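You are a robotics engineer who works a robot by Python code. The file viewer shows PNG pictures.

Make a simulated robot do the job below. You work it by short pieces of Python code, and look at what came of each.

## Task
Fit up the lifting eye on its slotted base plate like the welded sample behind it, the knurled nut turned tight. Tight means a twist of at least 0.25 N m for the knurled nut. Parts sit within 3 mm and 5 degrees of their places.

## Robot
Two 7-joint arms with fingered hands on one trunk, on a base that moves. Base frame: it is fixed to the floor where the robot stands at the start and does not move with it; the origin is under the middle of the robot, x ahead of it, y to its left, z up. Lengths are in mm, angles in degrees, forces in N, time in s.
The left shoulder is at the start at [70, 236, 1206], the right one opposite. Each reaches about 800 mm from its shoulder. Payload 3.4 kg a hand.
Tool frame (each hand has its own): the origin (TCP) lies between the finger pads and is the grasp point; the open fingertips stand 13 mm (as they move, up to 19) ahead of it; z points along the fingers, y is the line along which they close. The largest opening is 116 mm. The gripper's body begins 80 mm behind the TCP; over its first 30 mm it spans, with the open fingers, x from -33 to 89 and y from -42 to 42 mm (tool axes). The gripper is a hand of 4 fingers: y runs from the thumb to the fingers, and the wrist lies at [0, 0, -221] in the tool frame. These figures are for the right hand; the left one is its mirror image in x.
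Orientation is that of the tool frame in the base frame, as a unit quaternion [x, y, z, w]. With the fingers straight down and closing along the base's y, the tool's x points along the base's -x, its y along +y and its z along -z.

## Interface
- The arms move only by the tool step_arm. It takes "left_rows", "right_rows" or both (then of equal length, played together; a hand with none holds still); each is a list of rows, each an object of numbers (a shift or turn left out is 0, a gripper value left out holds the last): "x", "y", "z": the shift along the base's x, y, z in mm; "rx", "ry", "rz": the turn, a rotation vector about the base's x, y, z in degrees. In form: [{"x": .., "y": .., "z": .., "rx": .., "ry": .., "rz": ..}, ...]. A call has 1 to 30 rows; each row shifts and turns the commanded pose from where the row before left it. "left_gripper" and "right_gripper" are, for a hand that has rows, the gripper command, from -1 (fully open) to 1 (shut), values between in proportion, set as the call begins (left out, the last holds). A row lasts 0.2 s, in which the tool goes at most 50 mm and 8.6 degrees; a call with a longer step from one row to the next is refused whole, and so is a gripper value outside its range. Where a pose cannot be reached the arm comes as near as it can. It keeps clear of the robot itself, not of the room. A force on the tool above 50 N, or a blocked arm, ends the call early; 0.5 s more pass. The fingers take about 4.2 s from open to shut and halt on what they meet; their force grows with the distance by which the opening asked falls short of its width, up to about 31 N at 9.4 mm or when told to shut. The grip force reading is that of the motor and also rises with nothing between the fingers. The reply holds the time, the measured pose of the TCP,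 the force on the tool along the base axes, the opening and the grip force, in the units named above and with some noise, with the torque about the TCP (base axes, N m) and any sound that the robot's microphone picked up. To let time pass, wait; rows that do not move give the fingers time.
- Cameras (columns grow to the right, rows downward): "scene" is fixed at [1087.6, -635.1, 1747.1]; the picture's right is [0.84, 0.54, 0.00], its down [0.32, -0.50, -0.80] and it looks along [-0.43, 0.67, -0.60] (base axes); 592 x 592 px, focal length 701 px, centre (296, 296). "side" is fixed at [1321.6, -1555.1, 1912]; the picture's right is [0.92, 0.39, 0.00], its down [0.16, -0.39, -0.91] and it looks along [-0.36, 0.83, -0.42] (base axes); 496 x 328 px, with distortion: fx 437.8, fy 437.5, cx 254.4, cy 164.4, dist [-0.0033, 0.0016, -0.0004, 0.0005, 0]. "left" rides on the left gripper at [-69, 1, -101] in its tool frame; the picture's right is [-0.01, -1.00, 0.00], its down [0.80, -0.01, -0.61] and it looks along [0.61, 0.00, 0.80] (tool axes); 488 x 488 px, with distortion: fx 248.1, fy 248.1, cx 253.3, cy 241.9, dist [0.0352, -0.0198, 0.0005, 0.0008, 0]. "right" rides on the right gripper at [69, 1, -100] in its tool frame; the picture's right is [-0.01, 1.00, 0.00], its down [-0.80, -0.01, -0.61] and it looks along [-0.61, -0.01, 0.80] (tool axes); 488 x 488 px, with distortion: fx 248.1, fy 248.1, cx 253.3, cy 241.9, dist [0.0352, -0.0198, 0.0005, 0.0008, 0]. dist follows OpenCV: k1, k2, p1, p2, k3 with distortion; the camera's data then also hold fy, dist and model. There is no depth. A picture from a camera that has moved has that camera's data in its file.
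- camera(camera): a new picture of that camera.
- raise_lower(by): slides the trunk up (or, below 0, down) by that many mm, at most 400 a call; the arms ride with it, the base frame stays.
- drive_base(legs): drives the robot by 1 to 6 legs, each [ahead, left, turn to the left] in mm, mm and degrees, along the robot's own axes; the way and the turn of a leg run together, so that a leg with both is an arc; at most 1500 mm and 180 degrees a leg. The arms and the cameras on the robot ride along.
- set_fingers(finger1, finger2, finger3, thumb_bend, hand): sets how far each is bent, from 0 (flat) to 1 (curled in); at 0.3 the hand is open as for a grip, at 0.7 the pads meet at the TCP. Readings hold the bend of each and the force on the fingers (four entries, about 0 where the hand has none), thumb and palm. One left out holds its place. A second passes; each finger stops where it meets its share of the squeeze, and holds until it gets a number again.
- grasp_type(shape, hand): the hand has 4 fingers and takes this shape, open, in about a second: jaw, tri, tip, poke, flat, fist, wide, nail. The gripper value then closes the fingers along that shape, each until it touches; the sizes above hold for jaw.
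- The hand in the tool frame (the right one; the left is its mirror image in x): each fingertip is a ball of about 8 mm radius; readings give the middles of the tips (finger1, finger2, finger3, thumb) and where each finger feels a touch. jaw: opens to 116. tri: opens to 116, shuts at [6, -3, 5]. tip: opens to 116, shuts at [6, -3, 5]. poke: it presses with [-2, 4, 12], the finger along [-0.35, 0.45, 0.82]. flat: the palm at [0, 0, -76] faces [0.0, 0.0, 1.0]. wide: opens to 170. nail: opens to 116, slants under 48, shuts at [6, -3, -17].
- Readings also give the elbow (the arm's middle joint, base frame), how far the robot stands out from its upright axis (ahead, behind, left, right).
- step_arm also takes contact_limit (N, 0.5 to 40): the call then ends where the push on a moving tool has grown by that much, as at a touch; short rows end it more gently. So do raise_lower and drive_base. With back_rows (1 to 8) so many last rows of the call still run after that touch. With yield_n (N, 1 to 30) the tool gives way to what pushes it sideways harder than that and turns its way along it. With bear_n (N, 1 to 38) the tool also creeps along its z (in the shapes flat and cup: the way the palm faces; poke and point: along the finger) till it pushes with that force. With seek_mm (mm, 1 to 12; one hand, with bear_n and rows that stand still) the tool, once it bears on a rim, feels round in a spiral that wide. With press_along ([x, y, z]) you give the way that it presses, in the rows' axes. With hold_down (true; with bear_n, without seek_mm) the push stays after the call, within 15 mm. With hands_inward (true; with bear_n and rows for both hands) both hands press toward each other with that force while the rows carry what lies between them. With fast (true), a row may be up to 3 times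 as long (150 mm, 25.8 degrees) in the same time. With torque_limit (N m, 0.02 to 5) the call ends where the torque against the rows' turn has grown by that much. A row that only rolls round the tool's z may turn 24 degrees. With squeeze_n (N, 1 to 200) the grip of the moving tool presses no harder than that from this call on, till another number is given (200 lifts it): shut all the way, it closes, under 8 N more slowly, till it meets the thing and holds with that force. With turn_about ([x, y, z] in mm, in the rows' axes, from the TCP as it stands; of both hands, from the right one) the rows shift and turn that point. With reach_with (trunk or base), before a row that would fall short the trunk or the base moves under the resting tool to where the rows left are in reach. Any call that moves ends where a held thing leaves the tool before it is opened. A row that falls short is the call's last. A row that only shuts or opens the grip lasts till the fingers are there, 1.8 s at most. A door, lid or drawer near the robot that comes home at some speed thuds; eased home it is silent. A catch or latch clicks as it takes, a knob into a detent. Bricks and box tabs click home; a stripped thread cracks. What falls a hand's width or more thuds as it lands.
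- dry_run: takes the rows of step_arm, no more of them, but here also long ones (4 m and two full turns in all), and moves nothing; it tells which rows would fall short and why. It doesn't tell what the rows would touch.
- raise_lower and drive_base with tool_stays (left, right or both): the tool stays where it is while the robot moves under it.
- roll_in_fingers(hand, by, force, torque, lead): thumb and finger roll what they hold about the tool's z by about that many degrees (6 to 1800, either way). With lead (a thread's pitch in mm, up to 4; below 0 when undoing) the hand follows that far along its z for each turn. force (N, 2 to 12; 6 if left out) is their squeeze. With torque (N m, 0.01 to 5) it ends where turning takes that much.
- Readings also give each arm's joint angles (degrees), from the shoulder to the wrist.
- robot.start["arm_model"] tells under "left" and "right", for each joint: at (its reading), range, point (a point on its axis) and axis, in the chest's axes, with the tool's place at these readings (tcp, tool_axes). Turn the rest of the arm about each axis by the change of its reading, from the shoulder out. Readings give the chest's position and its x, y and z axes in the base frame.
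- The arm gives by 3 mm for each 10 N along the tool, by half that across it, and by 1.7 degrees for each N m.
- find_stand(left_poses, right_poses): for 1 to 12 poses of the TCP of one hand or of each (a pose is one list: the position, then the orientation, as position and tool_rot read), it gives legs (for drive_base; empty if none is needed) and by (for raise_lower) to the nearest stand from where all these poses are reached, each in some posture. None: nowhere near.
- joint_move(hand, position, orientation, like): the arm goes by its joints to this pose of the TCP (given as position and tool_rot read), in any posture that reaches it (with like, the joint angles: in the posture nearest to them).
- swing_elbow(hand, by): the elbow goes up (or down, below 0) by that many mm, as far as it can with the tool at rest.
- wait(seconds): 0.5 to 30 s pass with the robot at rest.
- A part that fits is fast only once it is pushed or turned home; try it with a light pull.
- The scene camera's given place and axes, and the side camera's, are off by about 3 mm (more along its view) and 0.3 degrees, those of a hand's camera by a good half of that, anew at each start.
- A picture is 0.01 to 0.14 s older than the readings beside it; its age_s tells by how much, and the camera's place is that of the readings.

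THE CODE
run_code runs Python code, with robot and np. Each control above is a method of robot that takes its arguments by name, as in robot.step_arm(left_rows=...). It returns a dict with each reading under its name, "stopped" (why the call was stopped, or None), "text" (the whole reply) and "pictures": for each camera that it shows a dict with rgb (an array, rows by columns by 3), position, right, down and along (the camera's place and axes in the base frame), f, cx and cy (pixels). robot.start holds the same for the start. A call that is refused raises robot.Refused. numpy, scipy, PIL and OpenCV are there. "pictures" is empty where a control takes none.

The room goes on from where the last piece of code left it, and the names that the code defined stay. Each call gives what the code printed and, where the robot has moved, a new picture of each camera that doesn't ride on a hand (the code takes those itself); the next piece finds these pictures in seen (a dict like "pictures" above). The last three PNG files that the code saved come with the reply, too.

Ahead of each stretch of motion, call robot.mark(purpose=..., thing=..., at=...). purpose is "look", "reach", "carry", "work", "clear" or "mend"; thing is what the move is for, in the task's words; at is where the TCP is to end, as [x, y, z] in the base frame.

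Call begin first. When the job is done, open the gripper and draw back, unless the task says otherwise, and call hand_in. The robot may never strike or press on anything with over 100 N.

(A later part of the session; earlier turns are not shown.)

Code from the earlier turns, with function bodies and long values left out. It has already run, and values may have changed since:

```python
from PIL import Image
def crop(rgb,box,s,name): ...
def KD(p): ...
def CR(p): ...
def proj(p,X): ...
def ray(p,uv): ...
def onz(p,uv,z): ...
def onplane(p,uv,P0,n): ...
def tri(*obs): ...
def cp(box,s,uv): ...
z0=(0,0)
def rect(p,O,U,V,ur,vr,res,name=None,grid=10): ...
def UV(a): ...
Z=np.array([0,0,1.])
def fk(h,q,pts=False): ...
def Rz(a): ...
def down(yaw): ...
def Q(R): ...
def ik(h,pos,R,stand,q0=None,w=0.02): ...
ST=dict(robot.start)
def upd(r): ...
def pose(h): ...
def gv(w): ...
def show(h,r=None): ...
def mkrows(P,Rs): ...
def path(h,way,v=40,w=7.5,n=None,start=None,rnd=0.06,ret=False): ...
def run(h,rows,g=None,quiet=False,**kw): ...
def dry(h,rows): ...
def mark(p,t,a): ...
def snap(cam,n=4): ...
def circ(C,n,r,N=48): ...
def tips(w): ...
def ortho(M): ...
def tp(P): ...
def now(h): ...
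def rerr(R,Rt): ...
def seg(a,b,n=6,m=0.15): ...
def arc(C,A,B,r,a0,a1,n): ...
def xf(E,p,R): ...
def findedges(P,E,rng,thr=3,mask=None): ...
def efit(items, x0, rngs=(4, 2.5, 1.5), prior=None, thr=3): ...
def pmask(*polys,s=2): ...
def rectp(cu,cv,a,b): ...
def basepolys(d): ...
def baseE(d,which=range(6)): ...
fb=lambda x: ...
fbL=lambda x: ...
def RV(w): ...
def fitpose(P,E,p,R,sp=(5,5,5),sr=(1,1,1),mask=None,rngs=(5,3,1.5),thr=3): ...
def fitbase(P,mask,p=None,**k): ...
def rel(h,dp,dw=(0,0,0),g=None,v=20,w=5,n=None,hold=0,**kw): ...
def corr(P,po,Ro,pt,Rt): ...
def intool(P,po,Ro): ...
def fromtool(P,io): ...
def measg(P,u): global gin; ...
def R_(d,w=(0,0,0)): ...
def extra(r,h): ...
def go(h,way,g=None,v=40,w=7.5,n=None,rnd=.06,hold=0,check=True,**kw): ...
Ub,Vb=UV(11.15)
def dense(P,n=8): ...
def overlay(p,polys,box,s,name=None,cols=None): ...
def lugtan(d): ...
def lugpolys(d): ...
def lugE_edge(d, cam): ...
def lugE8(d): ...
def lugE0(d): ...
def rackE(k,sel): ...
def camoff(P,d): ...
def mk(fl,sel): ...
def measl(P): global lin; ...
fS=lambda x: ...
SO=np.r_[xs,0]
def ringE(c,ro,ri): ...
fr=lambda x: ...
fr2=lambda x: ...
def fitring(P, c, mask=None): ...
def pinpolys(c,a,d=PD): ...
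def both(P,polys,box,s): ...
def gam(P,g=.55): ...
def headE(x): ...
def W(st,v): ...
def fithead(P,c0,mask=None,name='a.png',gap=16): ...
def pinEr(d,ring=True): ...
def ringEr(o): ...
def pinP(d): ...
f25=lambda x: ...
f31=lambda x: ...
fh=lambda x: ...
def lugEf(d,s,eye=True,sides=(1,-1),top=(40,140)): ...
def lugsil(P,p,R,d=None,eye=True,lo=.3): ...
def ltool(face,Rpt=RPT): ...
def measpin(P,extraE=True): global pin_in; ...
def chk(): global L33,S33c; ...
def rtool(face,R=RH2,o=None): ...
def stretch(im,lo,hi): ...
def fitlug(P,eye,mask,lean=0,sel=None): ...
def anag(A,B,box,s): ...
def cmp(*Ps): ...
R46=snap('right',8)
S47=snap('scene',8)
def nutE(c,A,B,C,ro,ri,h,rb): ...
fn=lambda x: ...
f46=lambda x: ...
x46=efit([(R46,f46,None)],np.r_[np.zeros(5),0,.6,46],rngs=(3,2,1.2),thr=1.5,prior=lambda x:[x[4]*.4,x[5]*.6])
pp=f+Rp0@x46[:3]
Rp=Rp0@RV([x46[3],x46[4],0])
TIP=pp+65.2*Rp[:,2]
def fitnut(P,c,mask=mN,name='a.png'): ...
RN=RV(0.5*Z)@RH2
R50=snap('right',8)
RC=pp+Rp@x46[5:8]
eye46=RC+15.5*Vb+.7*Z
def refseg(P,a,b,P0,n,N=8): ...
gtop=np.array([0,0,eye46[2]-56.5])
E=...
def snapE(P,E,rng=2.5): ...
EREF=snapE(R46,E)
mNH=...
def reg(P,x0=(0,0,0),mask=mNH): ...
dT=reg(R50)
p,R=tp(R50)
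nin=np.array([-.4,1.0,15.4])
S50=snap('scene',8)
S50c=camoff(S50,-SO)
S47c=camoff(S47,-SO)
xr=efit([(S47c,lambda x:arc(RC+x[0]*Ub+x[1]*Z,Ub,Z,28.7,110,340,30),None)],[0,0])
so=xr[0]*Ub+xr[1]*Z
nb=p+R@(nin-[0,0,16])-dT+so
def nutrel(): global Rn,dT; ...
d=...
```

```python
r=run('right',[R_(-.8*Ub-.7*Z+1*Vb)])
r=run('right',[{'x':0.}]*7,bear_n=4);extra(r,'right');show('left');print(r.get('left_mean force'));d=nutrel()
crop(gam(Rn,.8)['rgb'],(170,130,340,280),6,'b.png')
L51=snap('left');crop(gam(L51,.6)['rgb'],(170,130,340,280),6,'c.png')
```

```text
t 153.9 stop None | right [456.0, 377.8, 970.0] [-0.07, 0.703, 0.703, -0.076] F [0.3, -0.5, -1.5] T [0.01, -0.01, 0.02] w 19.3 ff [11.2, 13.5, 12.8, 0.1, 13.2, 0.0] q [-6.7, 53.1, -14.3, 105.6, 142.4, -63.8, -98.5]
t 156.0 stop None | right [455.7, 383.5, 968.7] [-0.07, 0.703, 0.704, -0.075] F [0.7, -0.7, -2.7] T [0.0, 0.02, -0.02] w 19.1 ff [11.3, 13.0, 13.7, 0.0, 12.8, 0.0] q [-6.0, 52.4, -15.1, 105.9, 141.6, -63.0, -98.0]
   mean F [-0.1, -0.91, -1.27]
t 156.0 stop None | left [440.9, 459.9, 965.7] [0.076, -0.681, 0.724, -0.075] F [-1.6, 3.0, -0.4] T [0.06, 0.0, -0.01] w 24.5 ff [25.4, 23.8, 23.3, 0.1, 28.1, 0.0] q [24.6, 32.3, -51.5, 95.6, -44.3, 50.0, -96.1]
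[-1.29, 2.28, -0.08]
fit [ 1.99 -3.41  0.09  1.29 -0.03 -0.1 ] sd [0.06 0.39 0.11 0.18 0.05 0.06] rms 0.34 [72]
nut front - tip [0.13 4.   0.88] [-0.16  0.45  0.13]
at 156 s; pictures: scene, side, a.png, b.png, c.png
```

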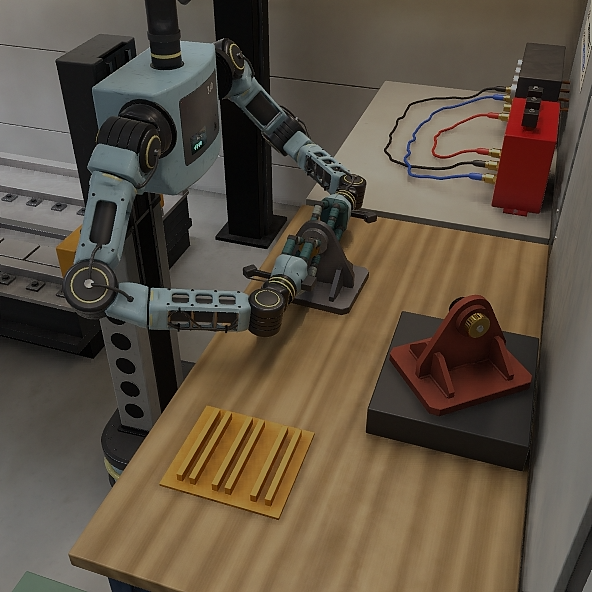

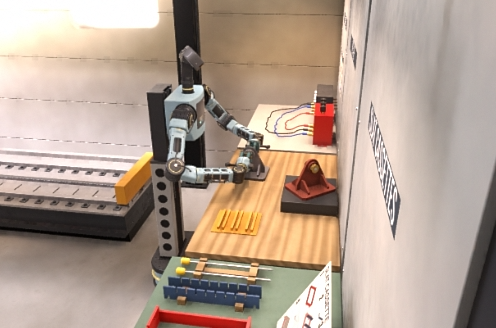

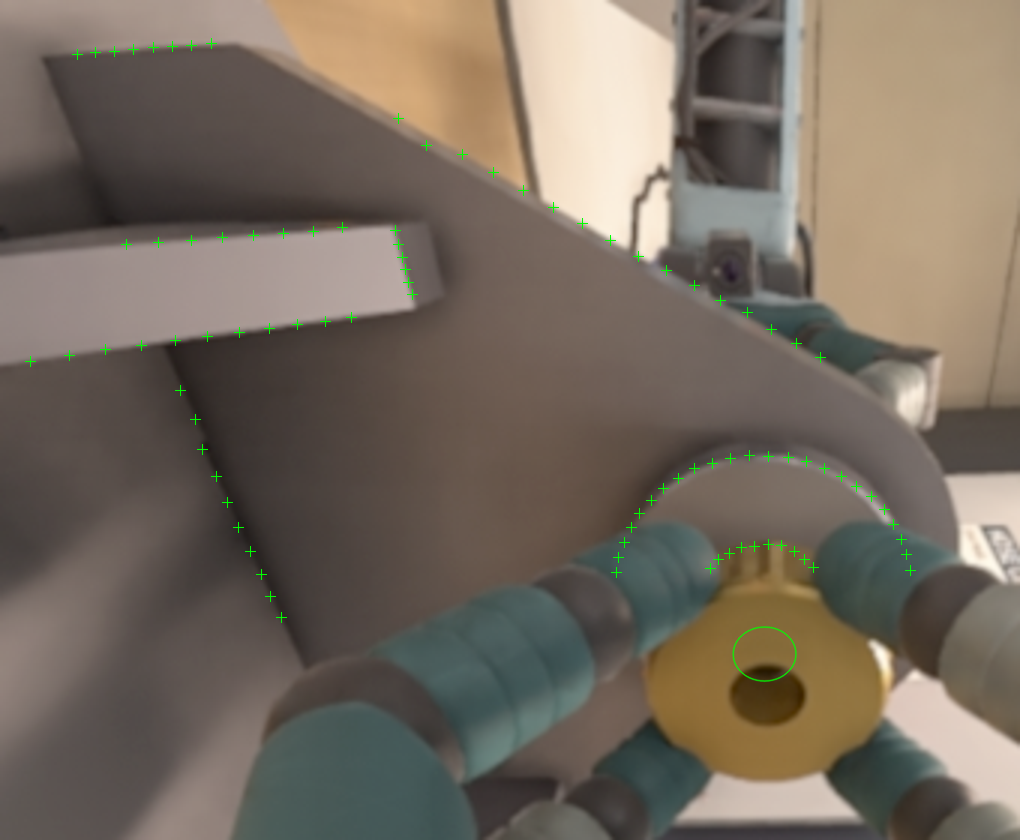

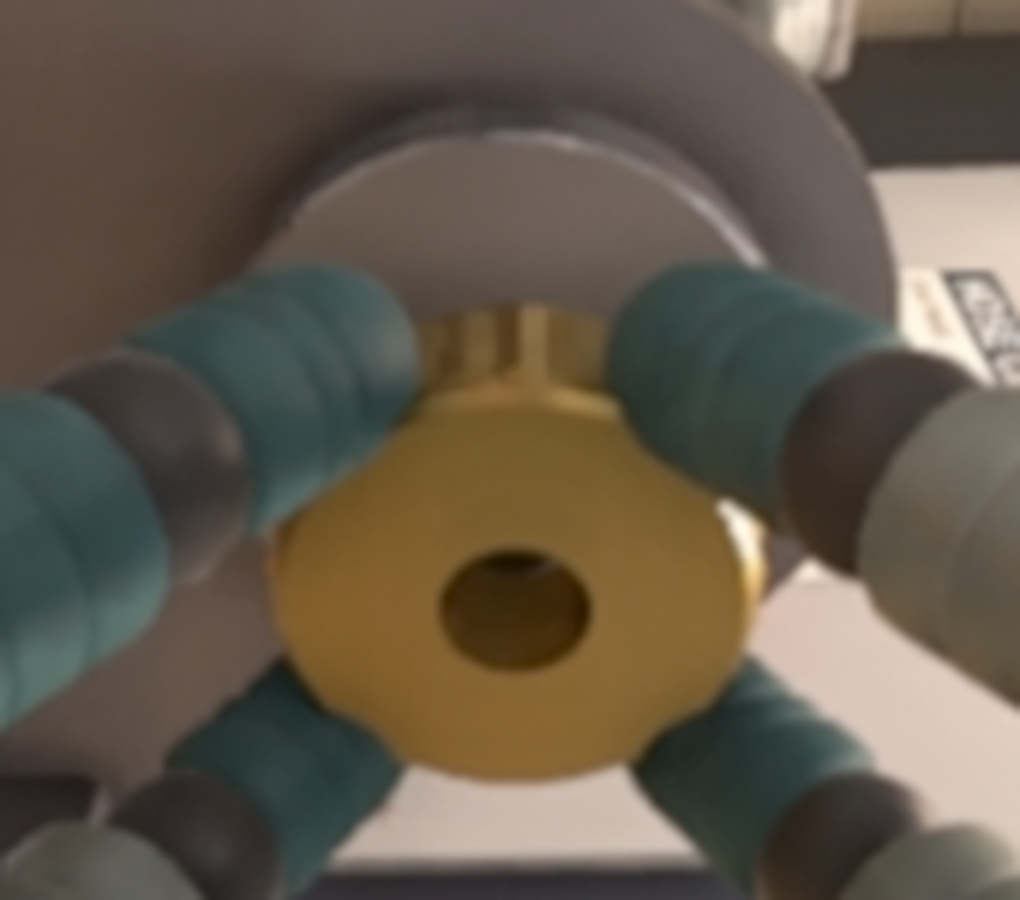

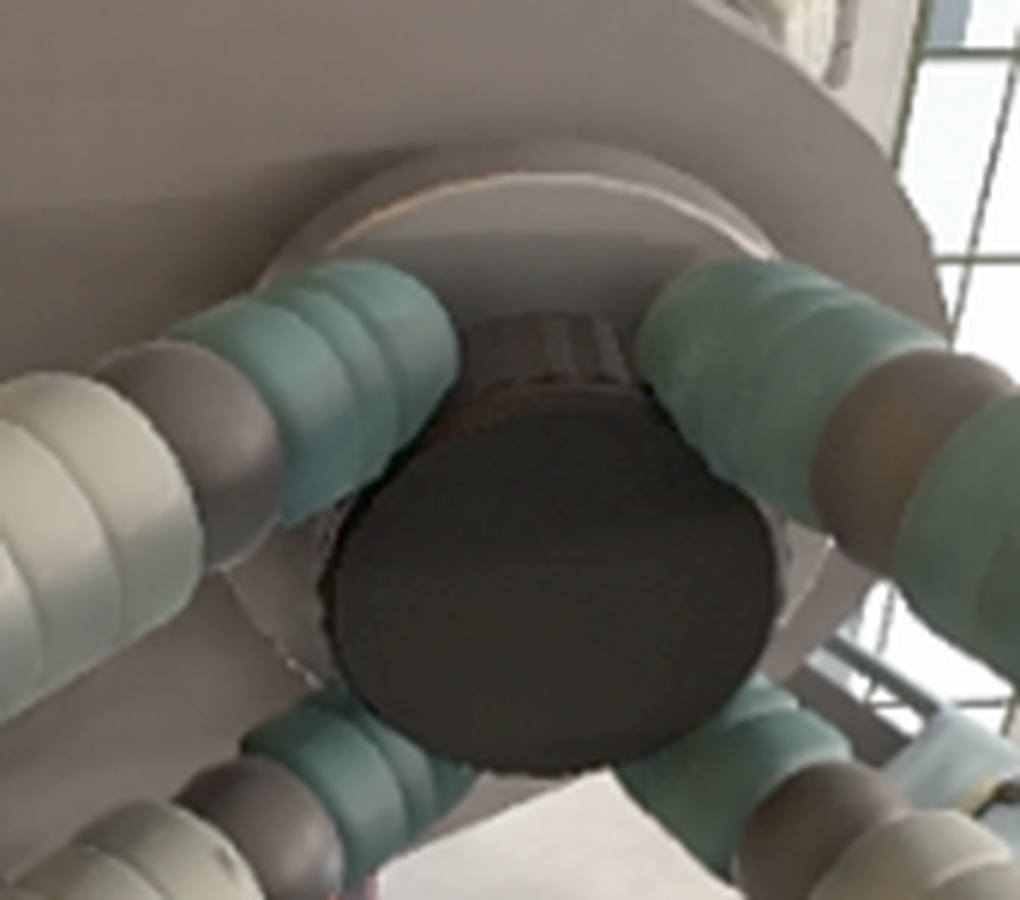

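```python
p,R=now('right');AX=(R[:,2]+pose('right')[1][:,2]);AX/=np.linalg.norm(AX);P0n=pose('right')[0].copy()
mark('work','knurled nut',p+14*Vb)
def roll(a,step=20):
    n=int(np.ceil(abs(a)/step));return [R_(0*AX,AX*a/n)]*n
def stt():
    pr_=pose('right')[0];pl_=pose('left')[0]
    print('   right uvz',np.array([Ub,Vb,Z])@(pr_-P0n),'gap',round((pl_-pr_)@Vb,1),'roll',round(rerr(pose('right')[1],RN)@Vb),'Tr',round(np.dot(ST['right_ft_torque'],Vb),2),'Tl',round(np.dot(ST['left_ft_torque'],Vb),2),'Fl',ST['left_wrist_force'],ST['left_finger forces'],ST.get("right joints allow a turn about the tool's z of"))
stt()
try: r=run('right',roll(240),bear_n=4,torque_limit=.15,turn_about=(0.8*Ub+.9*Z).tolist())
except robot.Refused as ex:
    print('refused',ex);r=run('right',roll(240),bear_n=4,torque_limit=.15)
extra(r,'right');stt()
R52=snap('right',6);crop(gam(R52,.7)['rgb'],(170,130,340,280),6,'b.png')
L52=snap('left');crop(gam(L52,.6)['rgb'],(170,130,340,280),6,'c.png')
```

```text
right uvz [0. 0. 0.] gap 77.8 roll 0 Tr 0.02 Tl -0.01 Fl [-1.6, 3.0, -0.4] [25.4, 23.8, 23.3, 0.1, 28.1, 0.0] [280.0, -90.0]
t 159.1 stop None | right [454.8, 394.0, 970.5] [0.646, -0.293, -0.416, -0.569] F [3.3, 1.2, -1.7] T [0.01, 0.04, -0.01] w 19.0 ff [12.5, 12.0, 13.1, 0.0, 14.1, 0.0] q [15.5, 68.3, -46.9, 106.5, 165.2, -53.3, 124.9]
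   right uvz [ 1.15 10.48  1.8 ] gap 66.8 roll -119 Tr 0.04 Tl 0.0 Fl [-2.3, 1.9, -0.5] [24.4, 24.0, 24.8, 0.0, 28.2, 0.1] [40.0, -330.0]
at 159 s; pictures: scene, side, b.png, c.png
```

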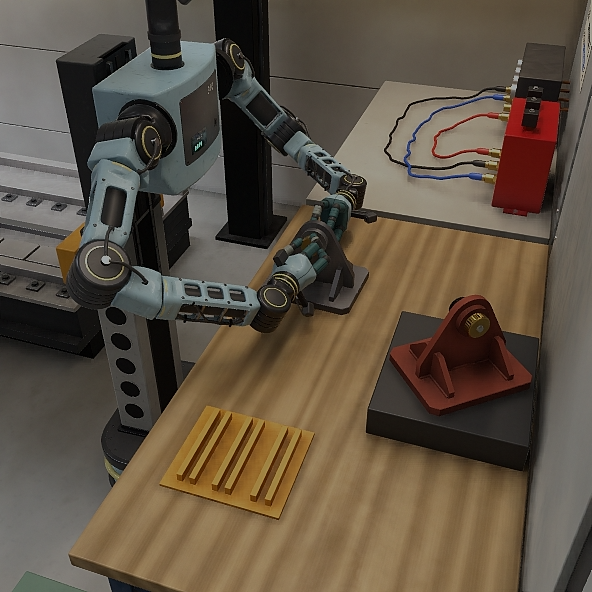

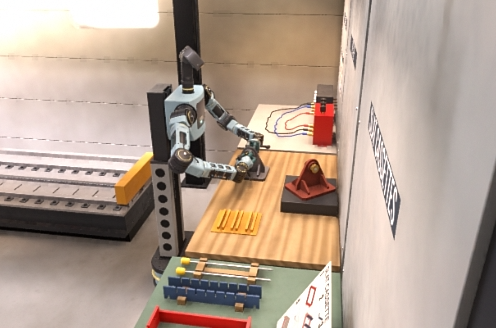

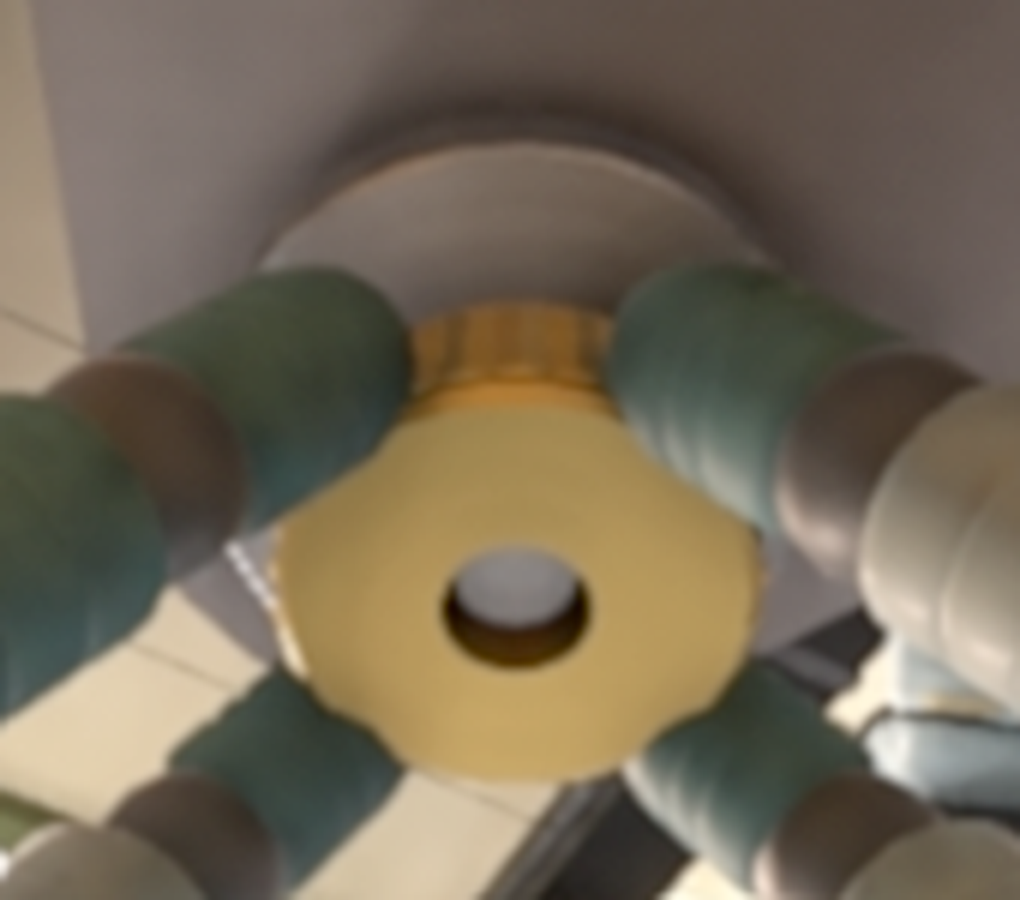

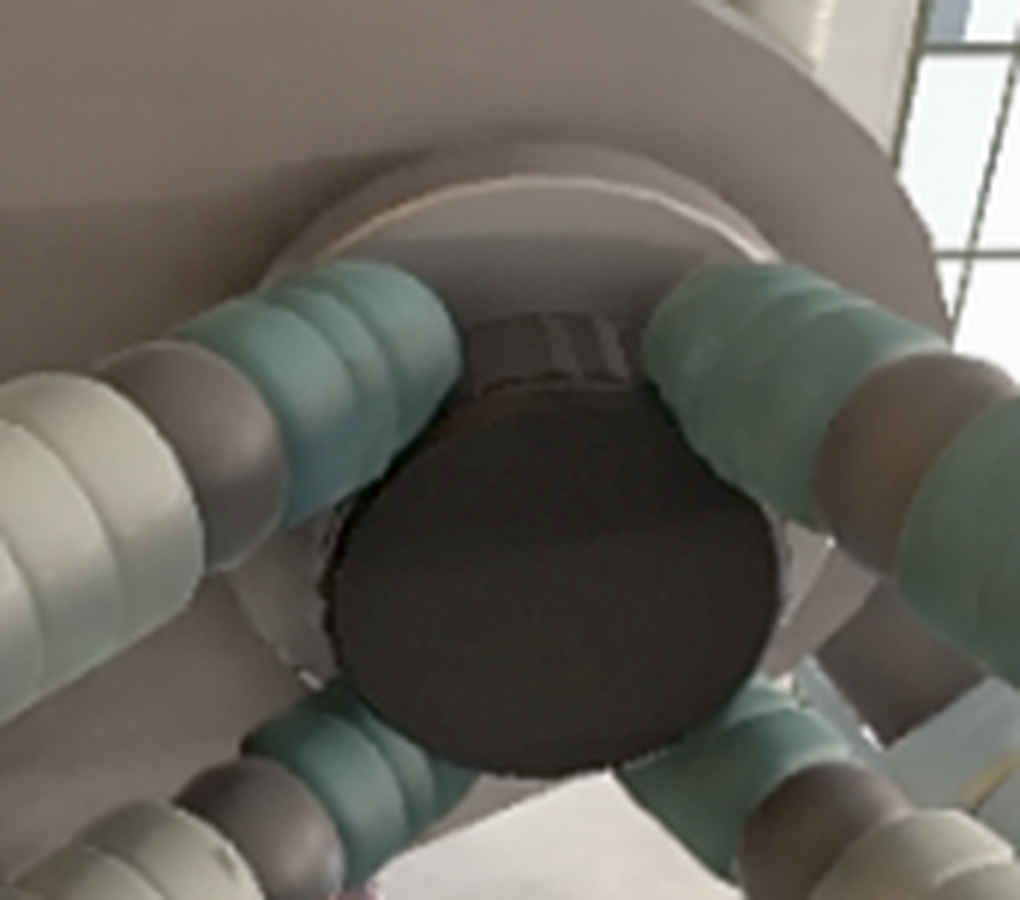

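```python
r=run('right',roll(24,4)+[{'x':0.}]*2,bear_n=4,torque_limit=.15);extra(r,'right');stt();print(r.get('left_mean force'),r.get('right_touch'))
R53=snap('right',6);crop(gam(R53,.7)['rgb'],(170,130,340,280),6,'b.png')
S53=snap('scene',8);crop(gam(S53,.6)['rgb'],(286,215,346,275),14,'c.png')
```

```text
t 161.3 stop None | right [455.3, 397.0, 969.0] [0.57, -0.421, -0.526, -0.471] F [4.5, -3.8, -4.0] T [0.04, -0.05, -0.1] w 18.9 ff [12.6, 11.7, 13.6, 0.1, 14.9, 0.0] q [15.8, 68.1, -47.4, 106.8, 165.4, -52.6, 148.5]
   mean F [4.44, -2.54, -3.63]
   right uvz [ 2.22 13.32  0.3 ] gap 64.9 roll -95 Tr -0.06 Tl 0.0 Fl [-2.8, 4.0, -0.9] [24.4, 25.0, 24.5, 0.1, 28.1, 0.1] [20.0, -360.0]
[-3.78, 3.59, -0.05] [[15.7, 12.7, 3.7], [-14.4, 13.7, 4.5], [-14.7, -13.7, 3.9], [15.1, -10.5, 4.5]]
at 161 s; pictures: scene, side, b.png, c.png
```

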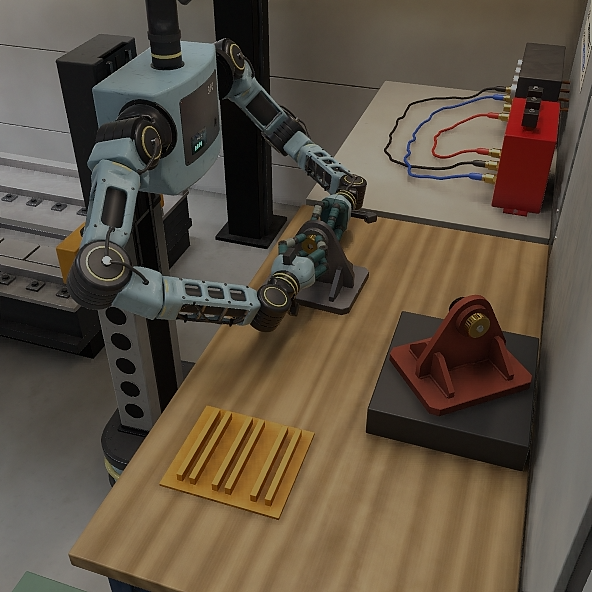

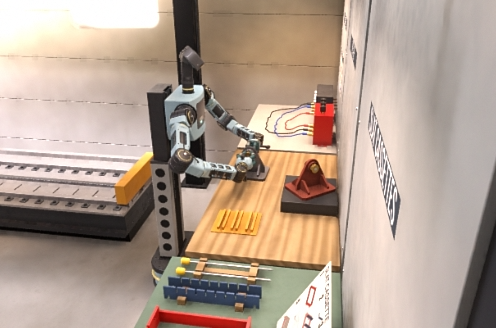

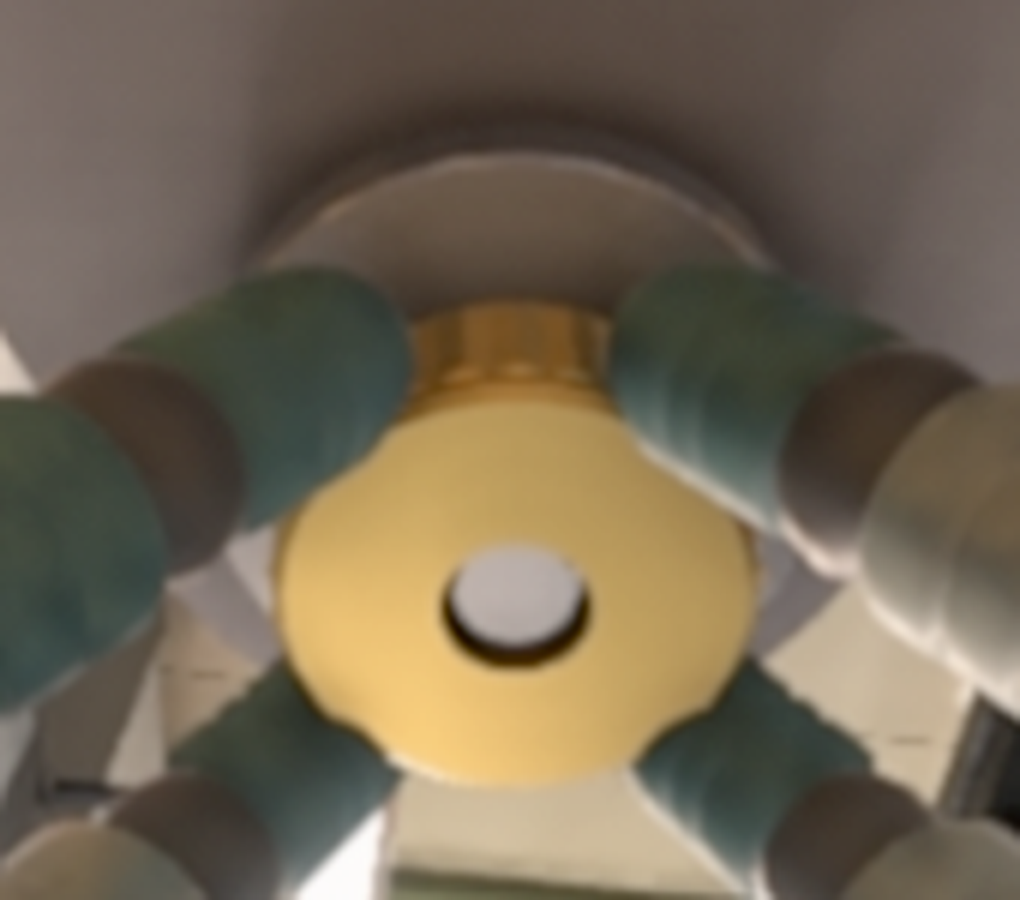

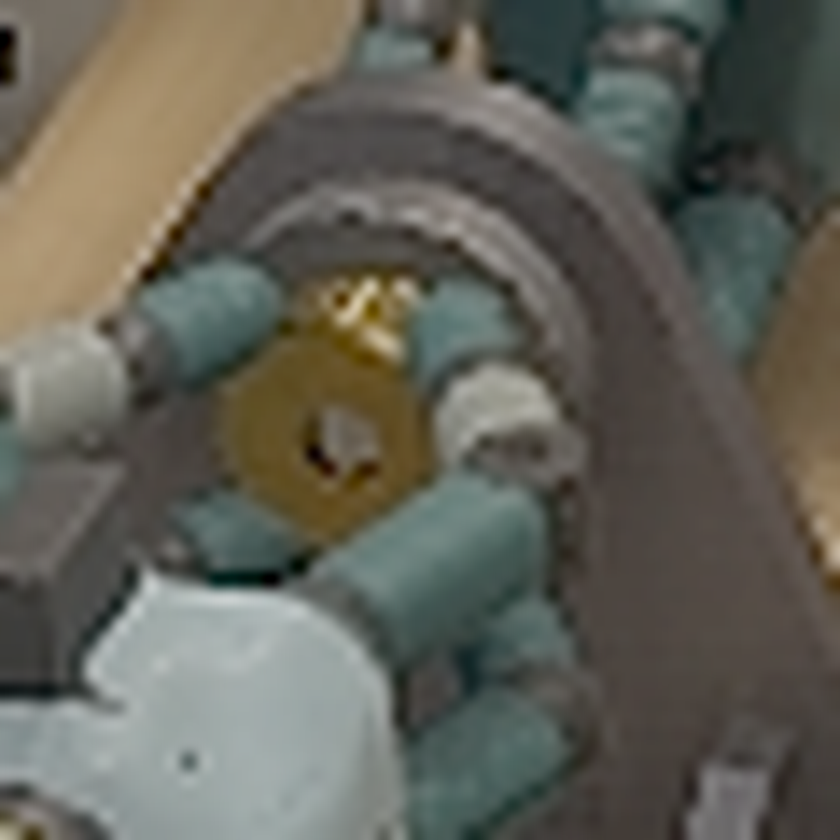

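```python
r=run('right',[{'x':0.}],g=gv(38));stt()
assert max(r['right_finger forces'])<1
rows=roll(-312,24);rows[0]=R_(0*AX,AX*-24)
r=run('right',rows);stt()
R54=snap('right',6);x=fitnut(R54,[0,.5,-2]);
```

```text
t 162.8 stop None | right [452.6, 397.5, 971.5] [0.57, -0.419, -0.525, -0.473] F [0.0, -1.1, 0.4] T [0.02, 0.01, -0.01] w 38.7 ff [0.0, 0.0, 0.1, 0.0, 0.0, 0.0] q [16.0, 67.8, -47.5, 106.8, 165.1, -52.7, 148.5]
   right uvz [-0.33 14.34  2.8 ] gap 64.2 roll -96 Tr 0.01 Tl 0.02 Fl [-1.3, 1.0, 0.5] [19.0, 17.5, 18.9, 0.1, 22.0, 0.0] [20.0, -360.0]
t 166.0 stop None | right [452.6, 399.1, 971.3] [-0.352, 0.613, 0.672, 0.219] F [0.2, -0.6, 0.2] T [-0.03, 0.03, -0.02] w 38.9 ff [0.1, 0.1, 0.0, 0.0, 0.0, 0.1] q [-7.0, 15.4, 9.0, 106.6, 106.3, -88.7, -126.5]
   right uvz [-0.02 15.91  2.6 ] gap 62.8 roll -48 Tr 0.04 Tl -0.01 Fl [-1.0, 0.6, 0.0] [18.6, 17.3, 18.7, 0.1, 21.8, 0.1] [330.0, -40.0]
fit [ 1.4  -1.19 -5.02] sd [0.16 0.07 0.22] rms 0.32 [32]
at 166 s; pictures: scene, side, a.png
```

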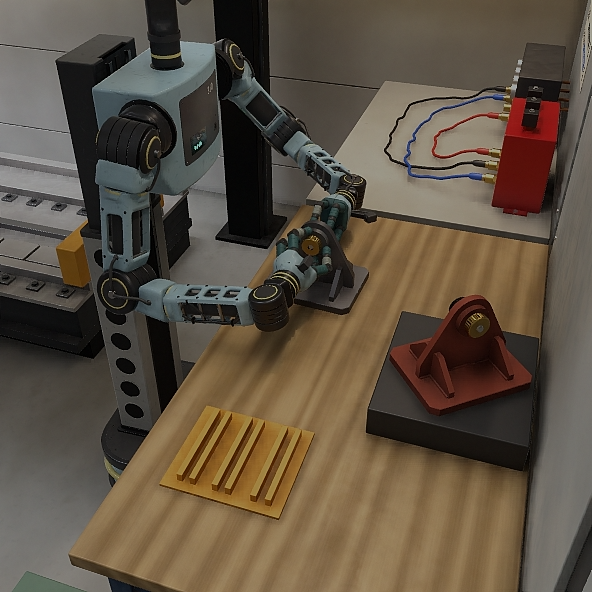

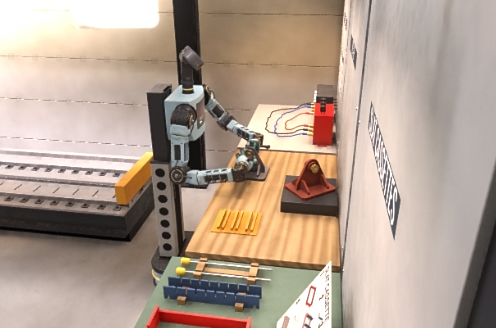

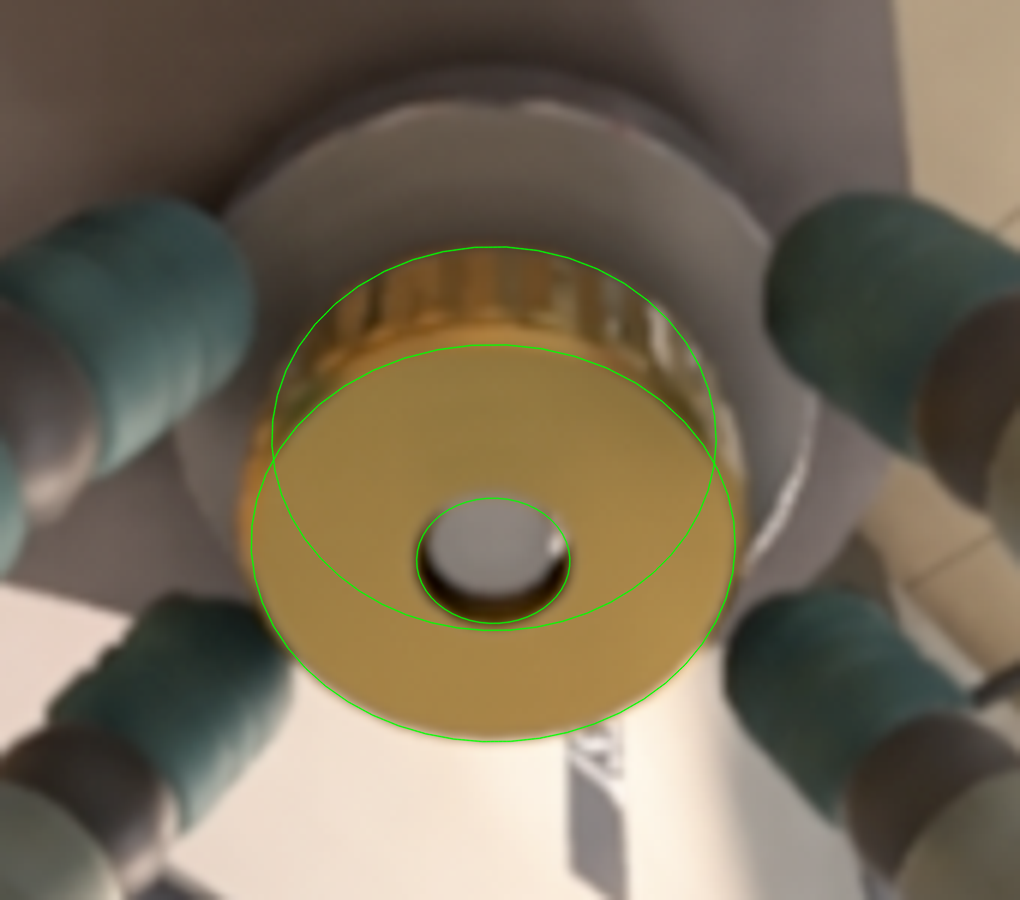

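```python
p,R=tp(R54)
r=run('right',[R_(R@(x-[0,.6,-1.7]))]+[{'x':0.}]*7,g=1,squeeze_n=9);stt()
if min(np.array(r['right_finger forces'])[[0,1,2,4]])<4: r=run('right',[{'x':0.}]*2)
R55=snap('right',6);x=fitnut(R55,[0,.6,-1.7],name='b.png')
assert min(np.array(r['right_finger forces'])[[0,1,2,4]])>3
ta=R@[x[0]-.3,x[1]-.3,0]
r=run('right',roll(270,18),bear_n=3,torque_limit=.15,turn_about=ta.tolist());extra(r,'right');stt();print(r.get('right_touch'))
R56=snap('right',6);crop(gam(R56,.7)['rgb'],(170,130,340,280),6,'a.png')
L56=snap('left');crop(gam(L56,.6)['rgb'],(170,130,340,280),6,'c.png')
```

```text
t 168.2 stop None | right [454.7, 394.7, 970.2] [-0.352, 0.613, 0.673, 0.217] F [-2.0, -0.5, 1.5] T [0.01, 0.06, 0.01] w 19.8 ff [8.7, 7.7, 8.8, 0.0, 6.4, 0.0] q [-7.0, 15.6, 9.3, 106.1, 106.7, -89.0, -126.7]
   right uvz [ 1.18 11.18  1.5 ] gap 67.2 roll -48 Tr 0.06 Tl -0.08 Fl [-0.5, 0.2, 1.0] [26.0, 22.3, 22.6, 0.0, 25.0, 0.1] [330.0, -40.0]
fit [ 0.45 -0.68 -1.98] sd [0.31 0.11 0.43] rms 0.49 [34]
t 171.9 stop None | right [454.2, 398.0, 967.7] [0.683, -0.186, -0.321, -0.63] F [-0.8, -2.3, 3.3] T [0.12, -0.03, -0.01] w 19.9 ff [10.5, 8.6, 12.8, 0.0, 7.1, 0.1] q [-3.8, 51.7, -18.1, 106.3, 140.8, -60.5, 124.3]
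   right uvz [ 1.33 14.52 -1.  ] gap 64.2 roll -138 Tr -0.05 Tl 0.06 Fl [-1.4, 3.7, 0.1] [25.7, 25.2, 22.7, 0.1, 27.1, 0.1] [60.0, -310.0]
[[15.0, 11.2, 4.2], [-13.7, 13.3, 4.3], [-15.5, -13.3, 4.1], [13.9, -12.6, 4.4]]
at 172 s; pictures: scene, side, b.png, a.png, c.png
```

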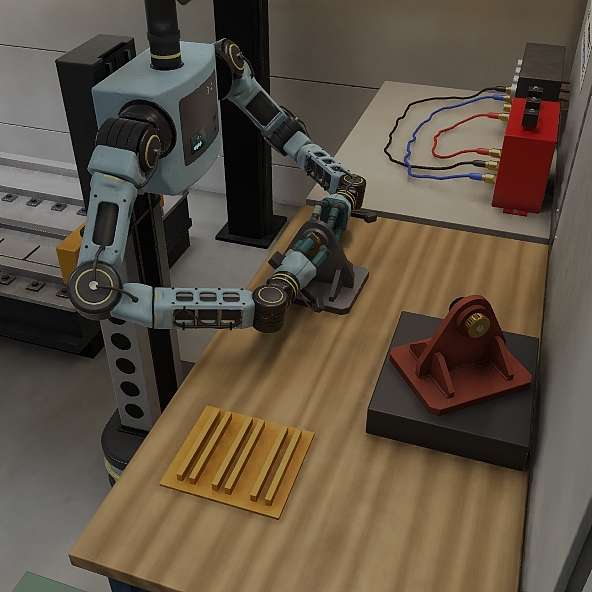

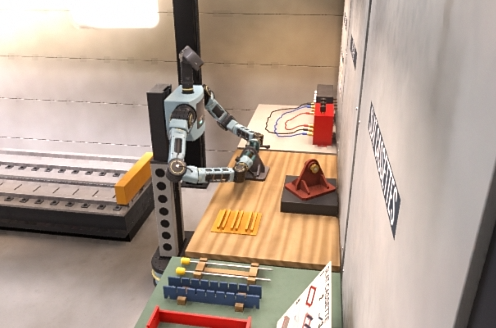

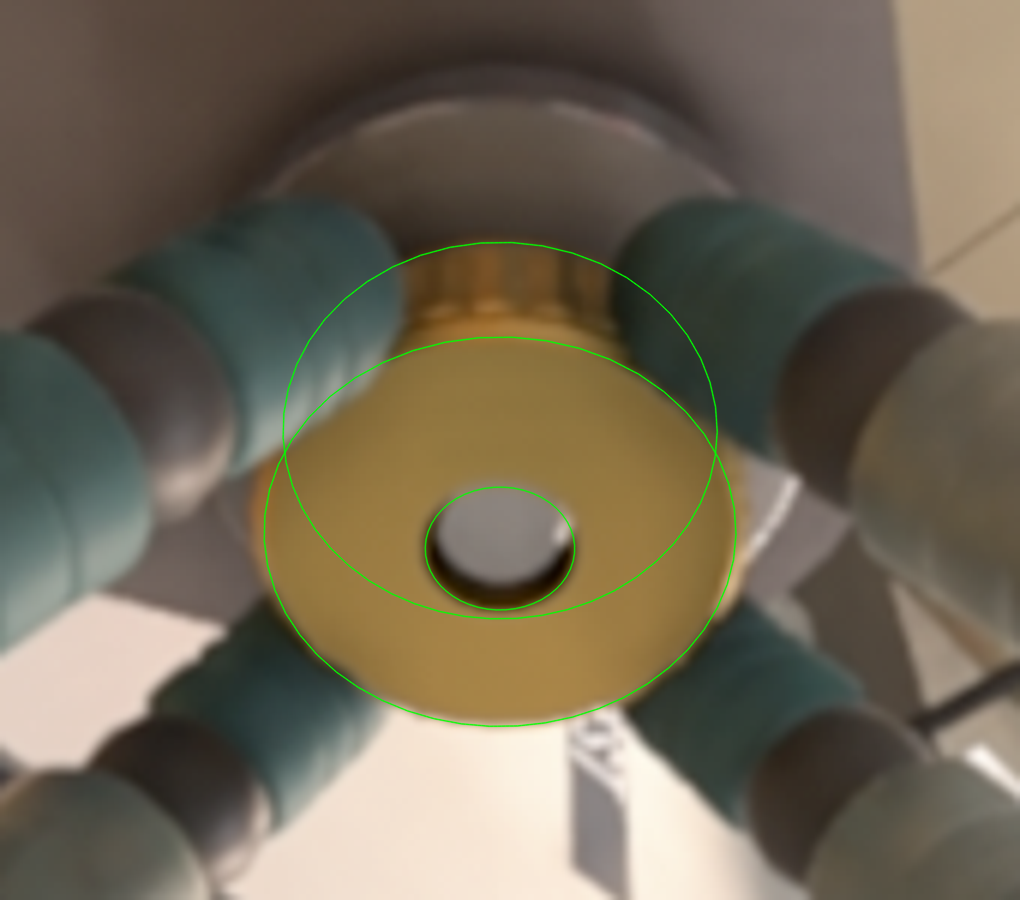

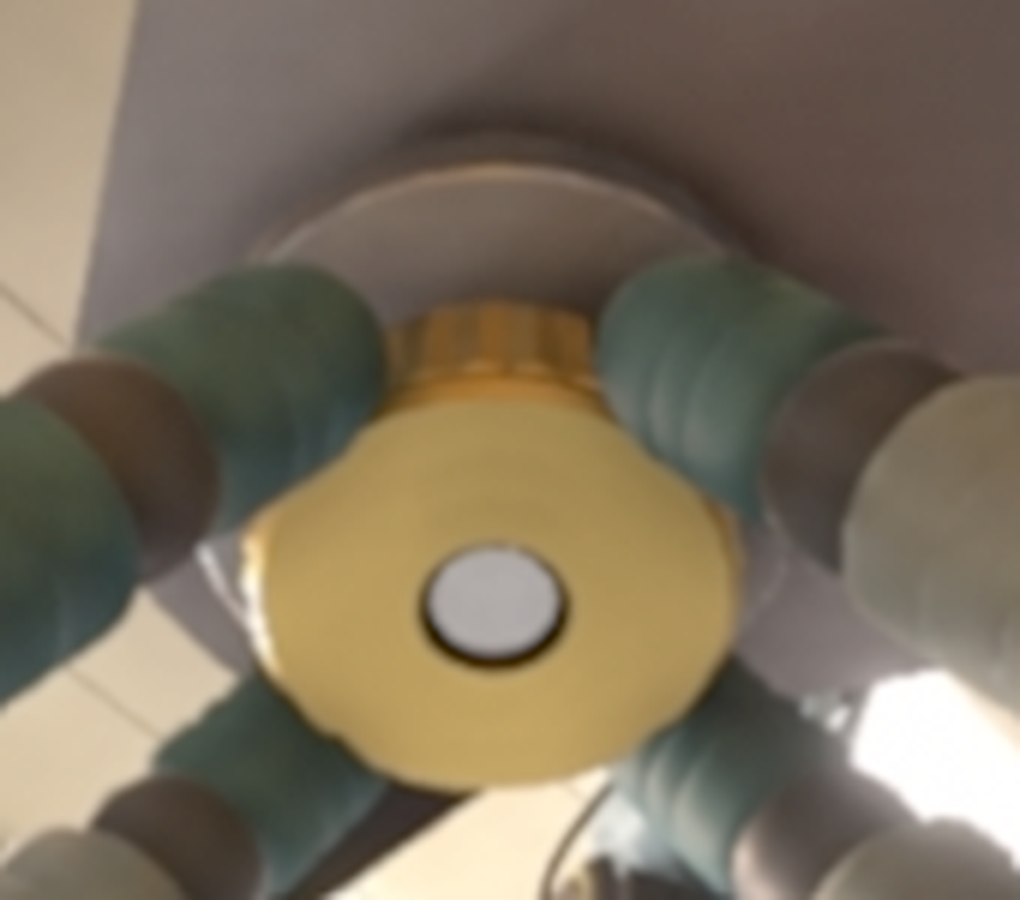

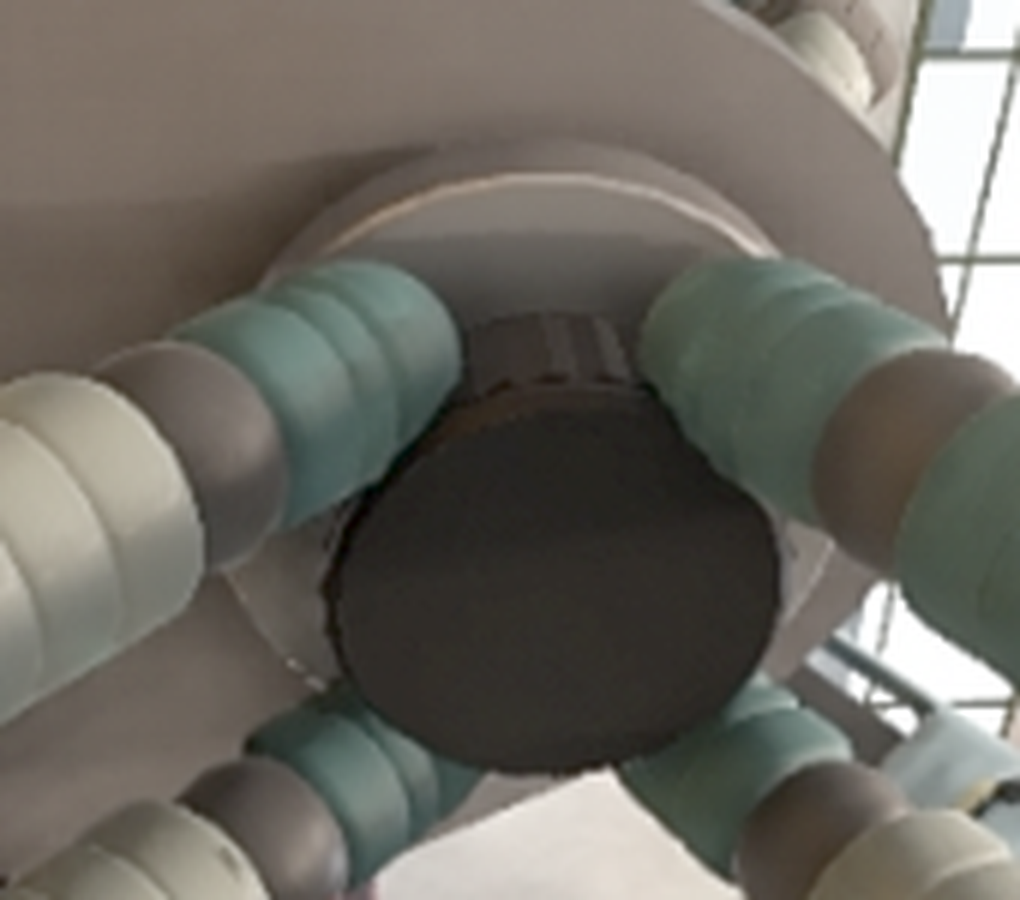

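```python
def stroke(back=270,fwd=270,sq=9,tl=.15,step=18):
    global Ra,Rb_
    r=run('right',[{'x':0.}],g=gv(38),quiet=True)
    assert max(r['right_finger forces'])<1
    rows=roll(-back,23)
    r=run('right',rows,quiet=True);stt();assert not r['stopped']
    Ra=snap('right',6);x=fitnut(Ra,[0,.5,-3.5],name='b.png');p,R=tp(Ra)
    assert np.linalg.norm(x[:2])<4.5
    r=run('right',[R_(R@(x-[0,.4,-1.2]))]+[{'x':0.}]*7,g=1,squeeze_n=sq,quiet=True)
    if min(np.array(r['right_finger forces'])[[0,1,2,4]])<4: r=run('right',[{'x':0.}]*2)
    show('right');stt()
    Ra=snap('right',6);x=fitnut(Ra,[0,.4,-1.2],name='b.png')
    assert min(np.array(r['right_finger forces'])[[0,1,2,4]])>3
    ta=R@[x[0]-.3,x[1]-.3,0]*.6
    r=run('right',roll(fwd,step),bear_n=3,torque_limit=tl,turn_about=ta.tolist());extra(r,'right');stt();print(r.get('right_touch'))
    Rb_=snap('right',6);crop(gam(Rb_,.7)['rgb'],(170,130,340,280),6,'a.png')
    L=snap('left');crop(gam(L,.6)['rgb'],(170,130,340,280),6,'c.png')
    return r
r=stroke()
```

```text
right uvz [-0.44 16.9  -1.1 ] gap 60.8 roll -48 Tr 0.01 Tl -0.01 Fl [-0.8, 0.4, 0.2] [18.6, 18.3, 17.9, 0.1, 20.2, 0.1] [330.0, -40.0]
fit [-1.46  0.99 -4.21] sd [0.2  0.09 0.27] rms 0.38 [32]
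t 178.7 stop None | right [454.1, 398.3, 969.3] [-0.351, 0.614, 0.673, 0.217] F [-0.5, 1.3, 1.0] T [0.0, 0.0, 0.0] w 19.1 ff [7.7, 7.4, 7.3, 0.1, 6.1, 0.1] q [-6.5, 13.8, 10.2, 105.9, 105.1, -90.5, -126.3]
   right uvz [ 1.29 14.83  0.6 ] gap 62.9 roll -48 Tr 0.0 Tl 0.01 Fl [-0.6, -0.5, -0.1] [18.9, 19.5, 18.9, 0.1, 22.0, 0.0] [330.0, -40.0]
fit [ 0.76  0.46 -2.08] sd [0.3  0.15 0.42] rms 0.49 [31]
t 182.3 stop None | right [453.2, 401.3, 970.7] [0.683, -0.187, -0.32, -0.63] F [0.9, -2.4, 2.8] T [0.03, -0.03, -0.02] w 19.9 ff [8.3, 7.8, 9.8, 0.0, 7.7, 0.1] q [-5.0, 48.8, -15.1, 106.7, 136.9, -61.9, 127.1]
   right uvz [ 0.99 17.95  2.  ] gap 61.0 roll -138 Tr -0.04 Tl 0.03 Fl [-1.9, 4.2, 0.7] [25.4, 26.6, 24.9, 0.0, 31.3, 0.0] [60.0, -310.0]
[[14.9, 11.5, 4.5], [-13.7, 12.9, 4.1], [-14.8, -13.1, 3.7], [14.5, -11.4, 4.3]]
at 182 s; pictures: scene, side, b.png, a.png, c.png
```

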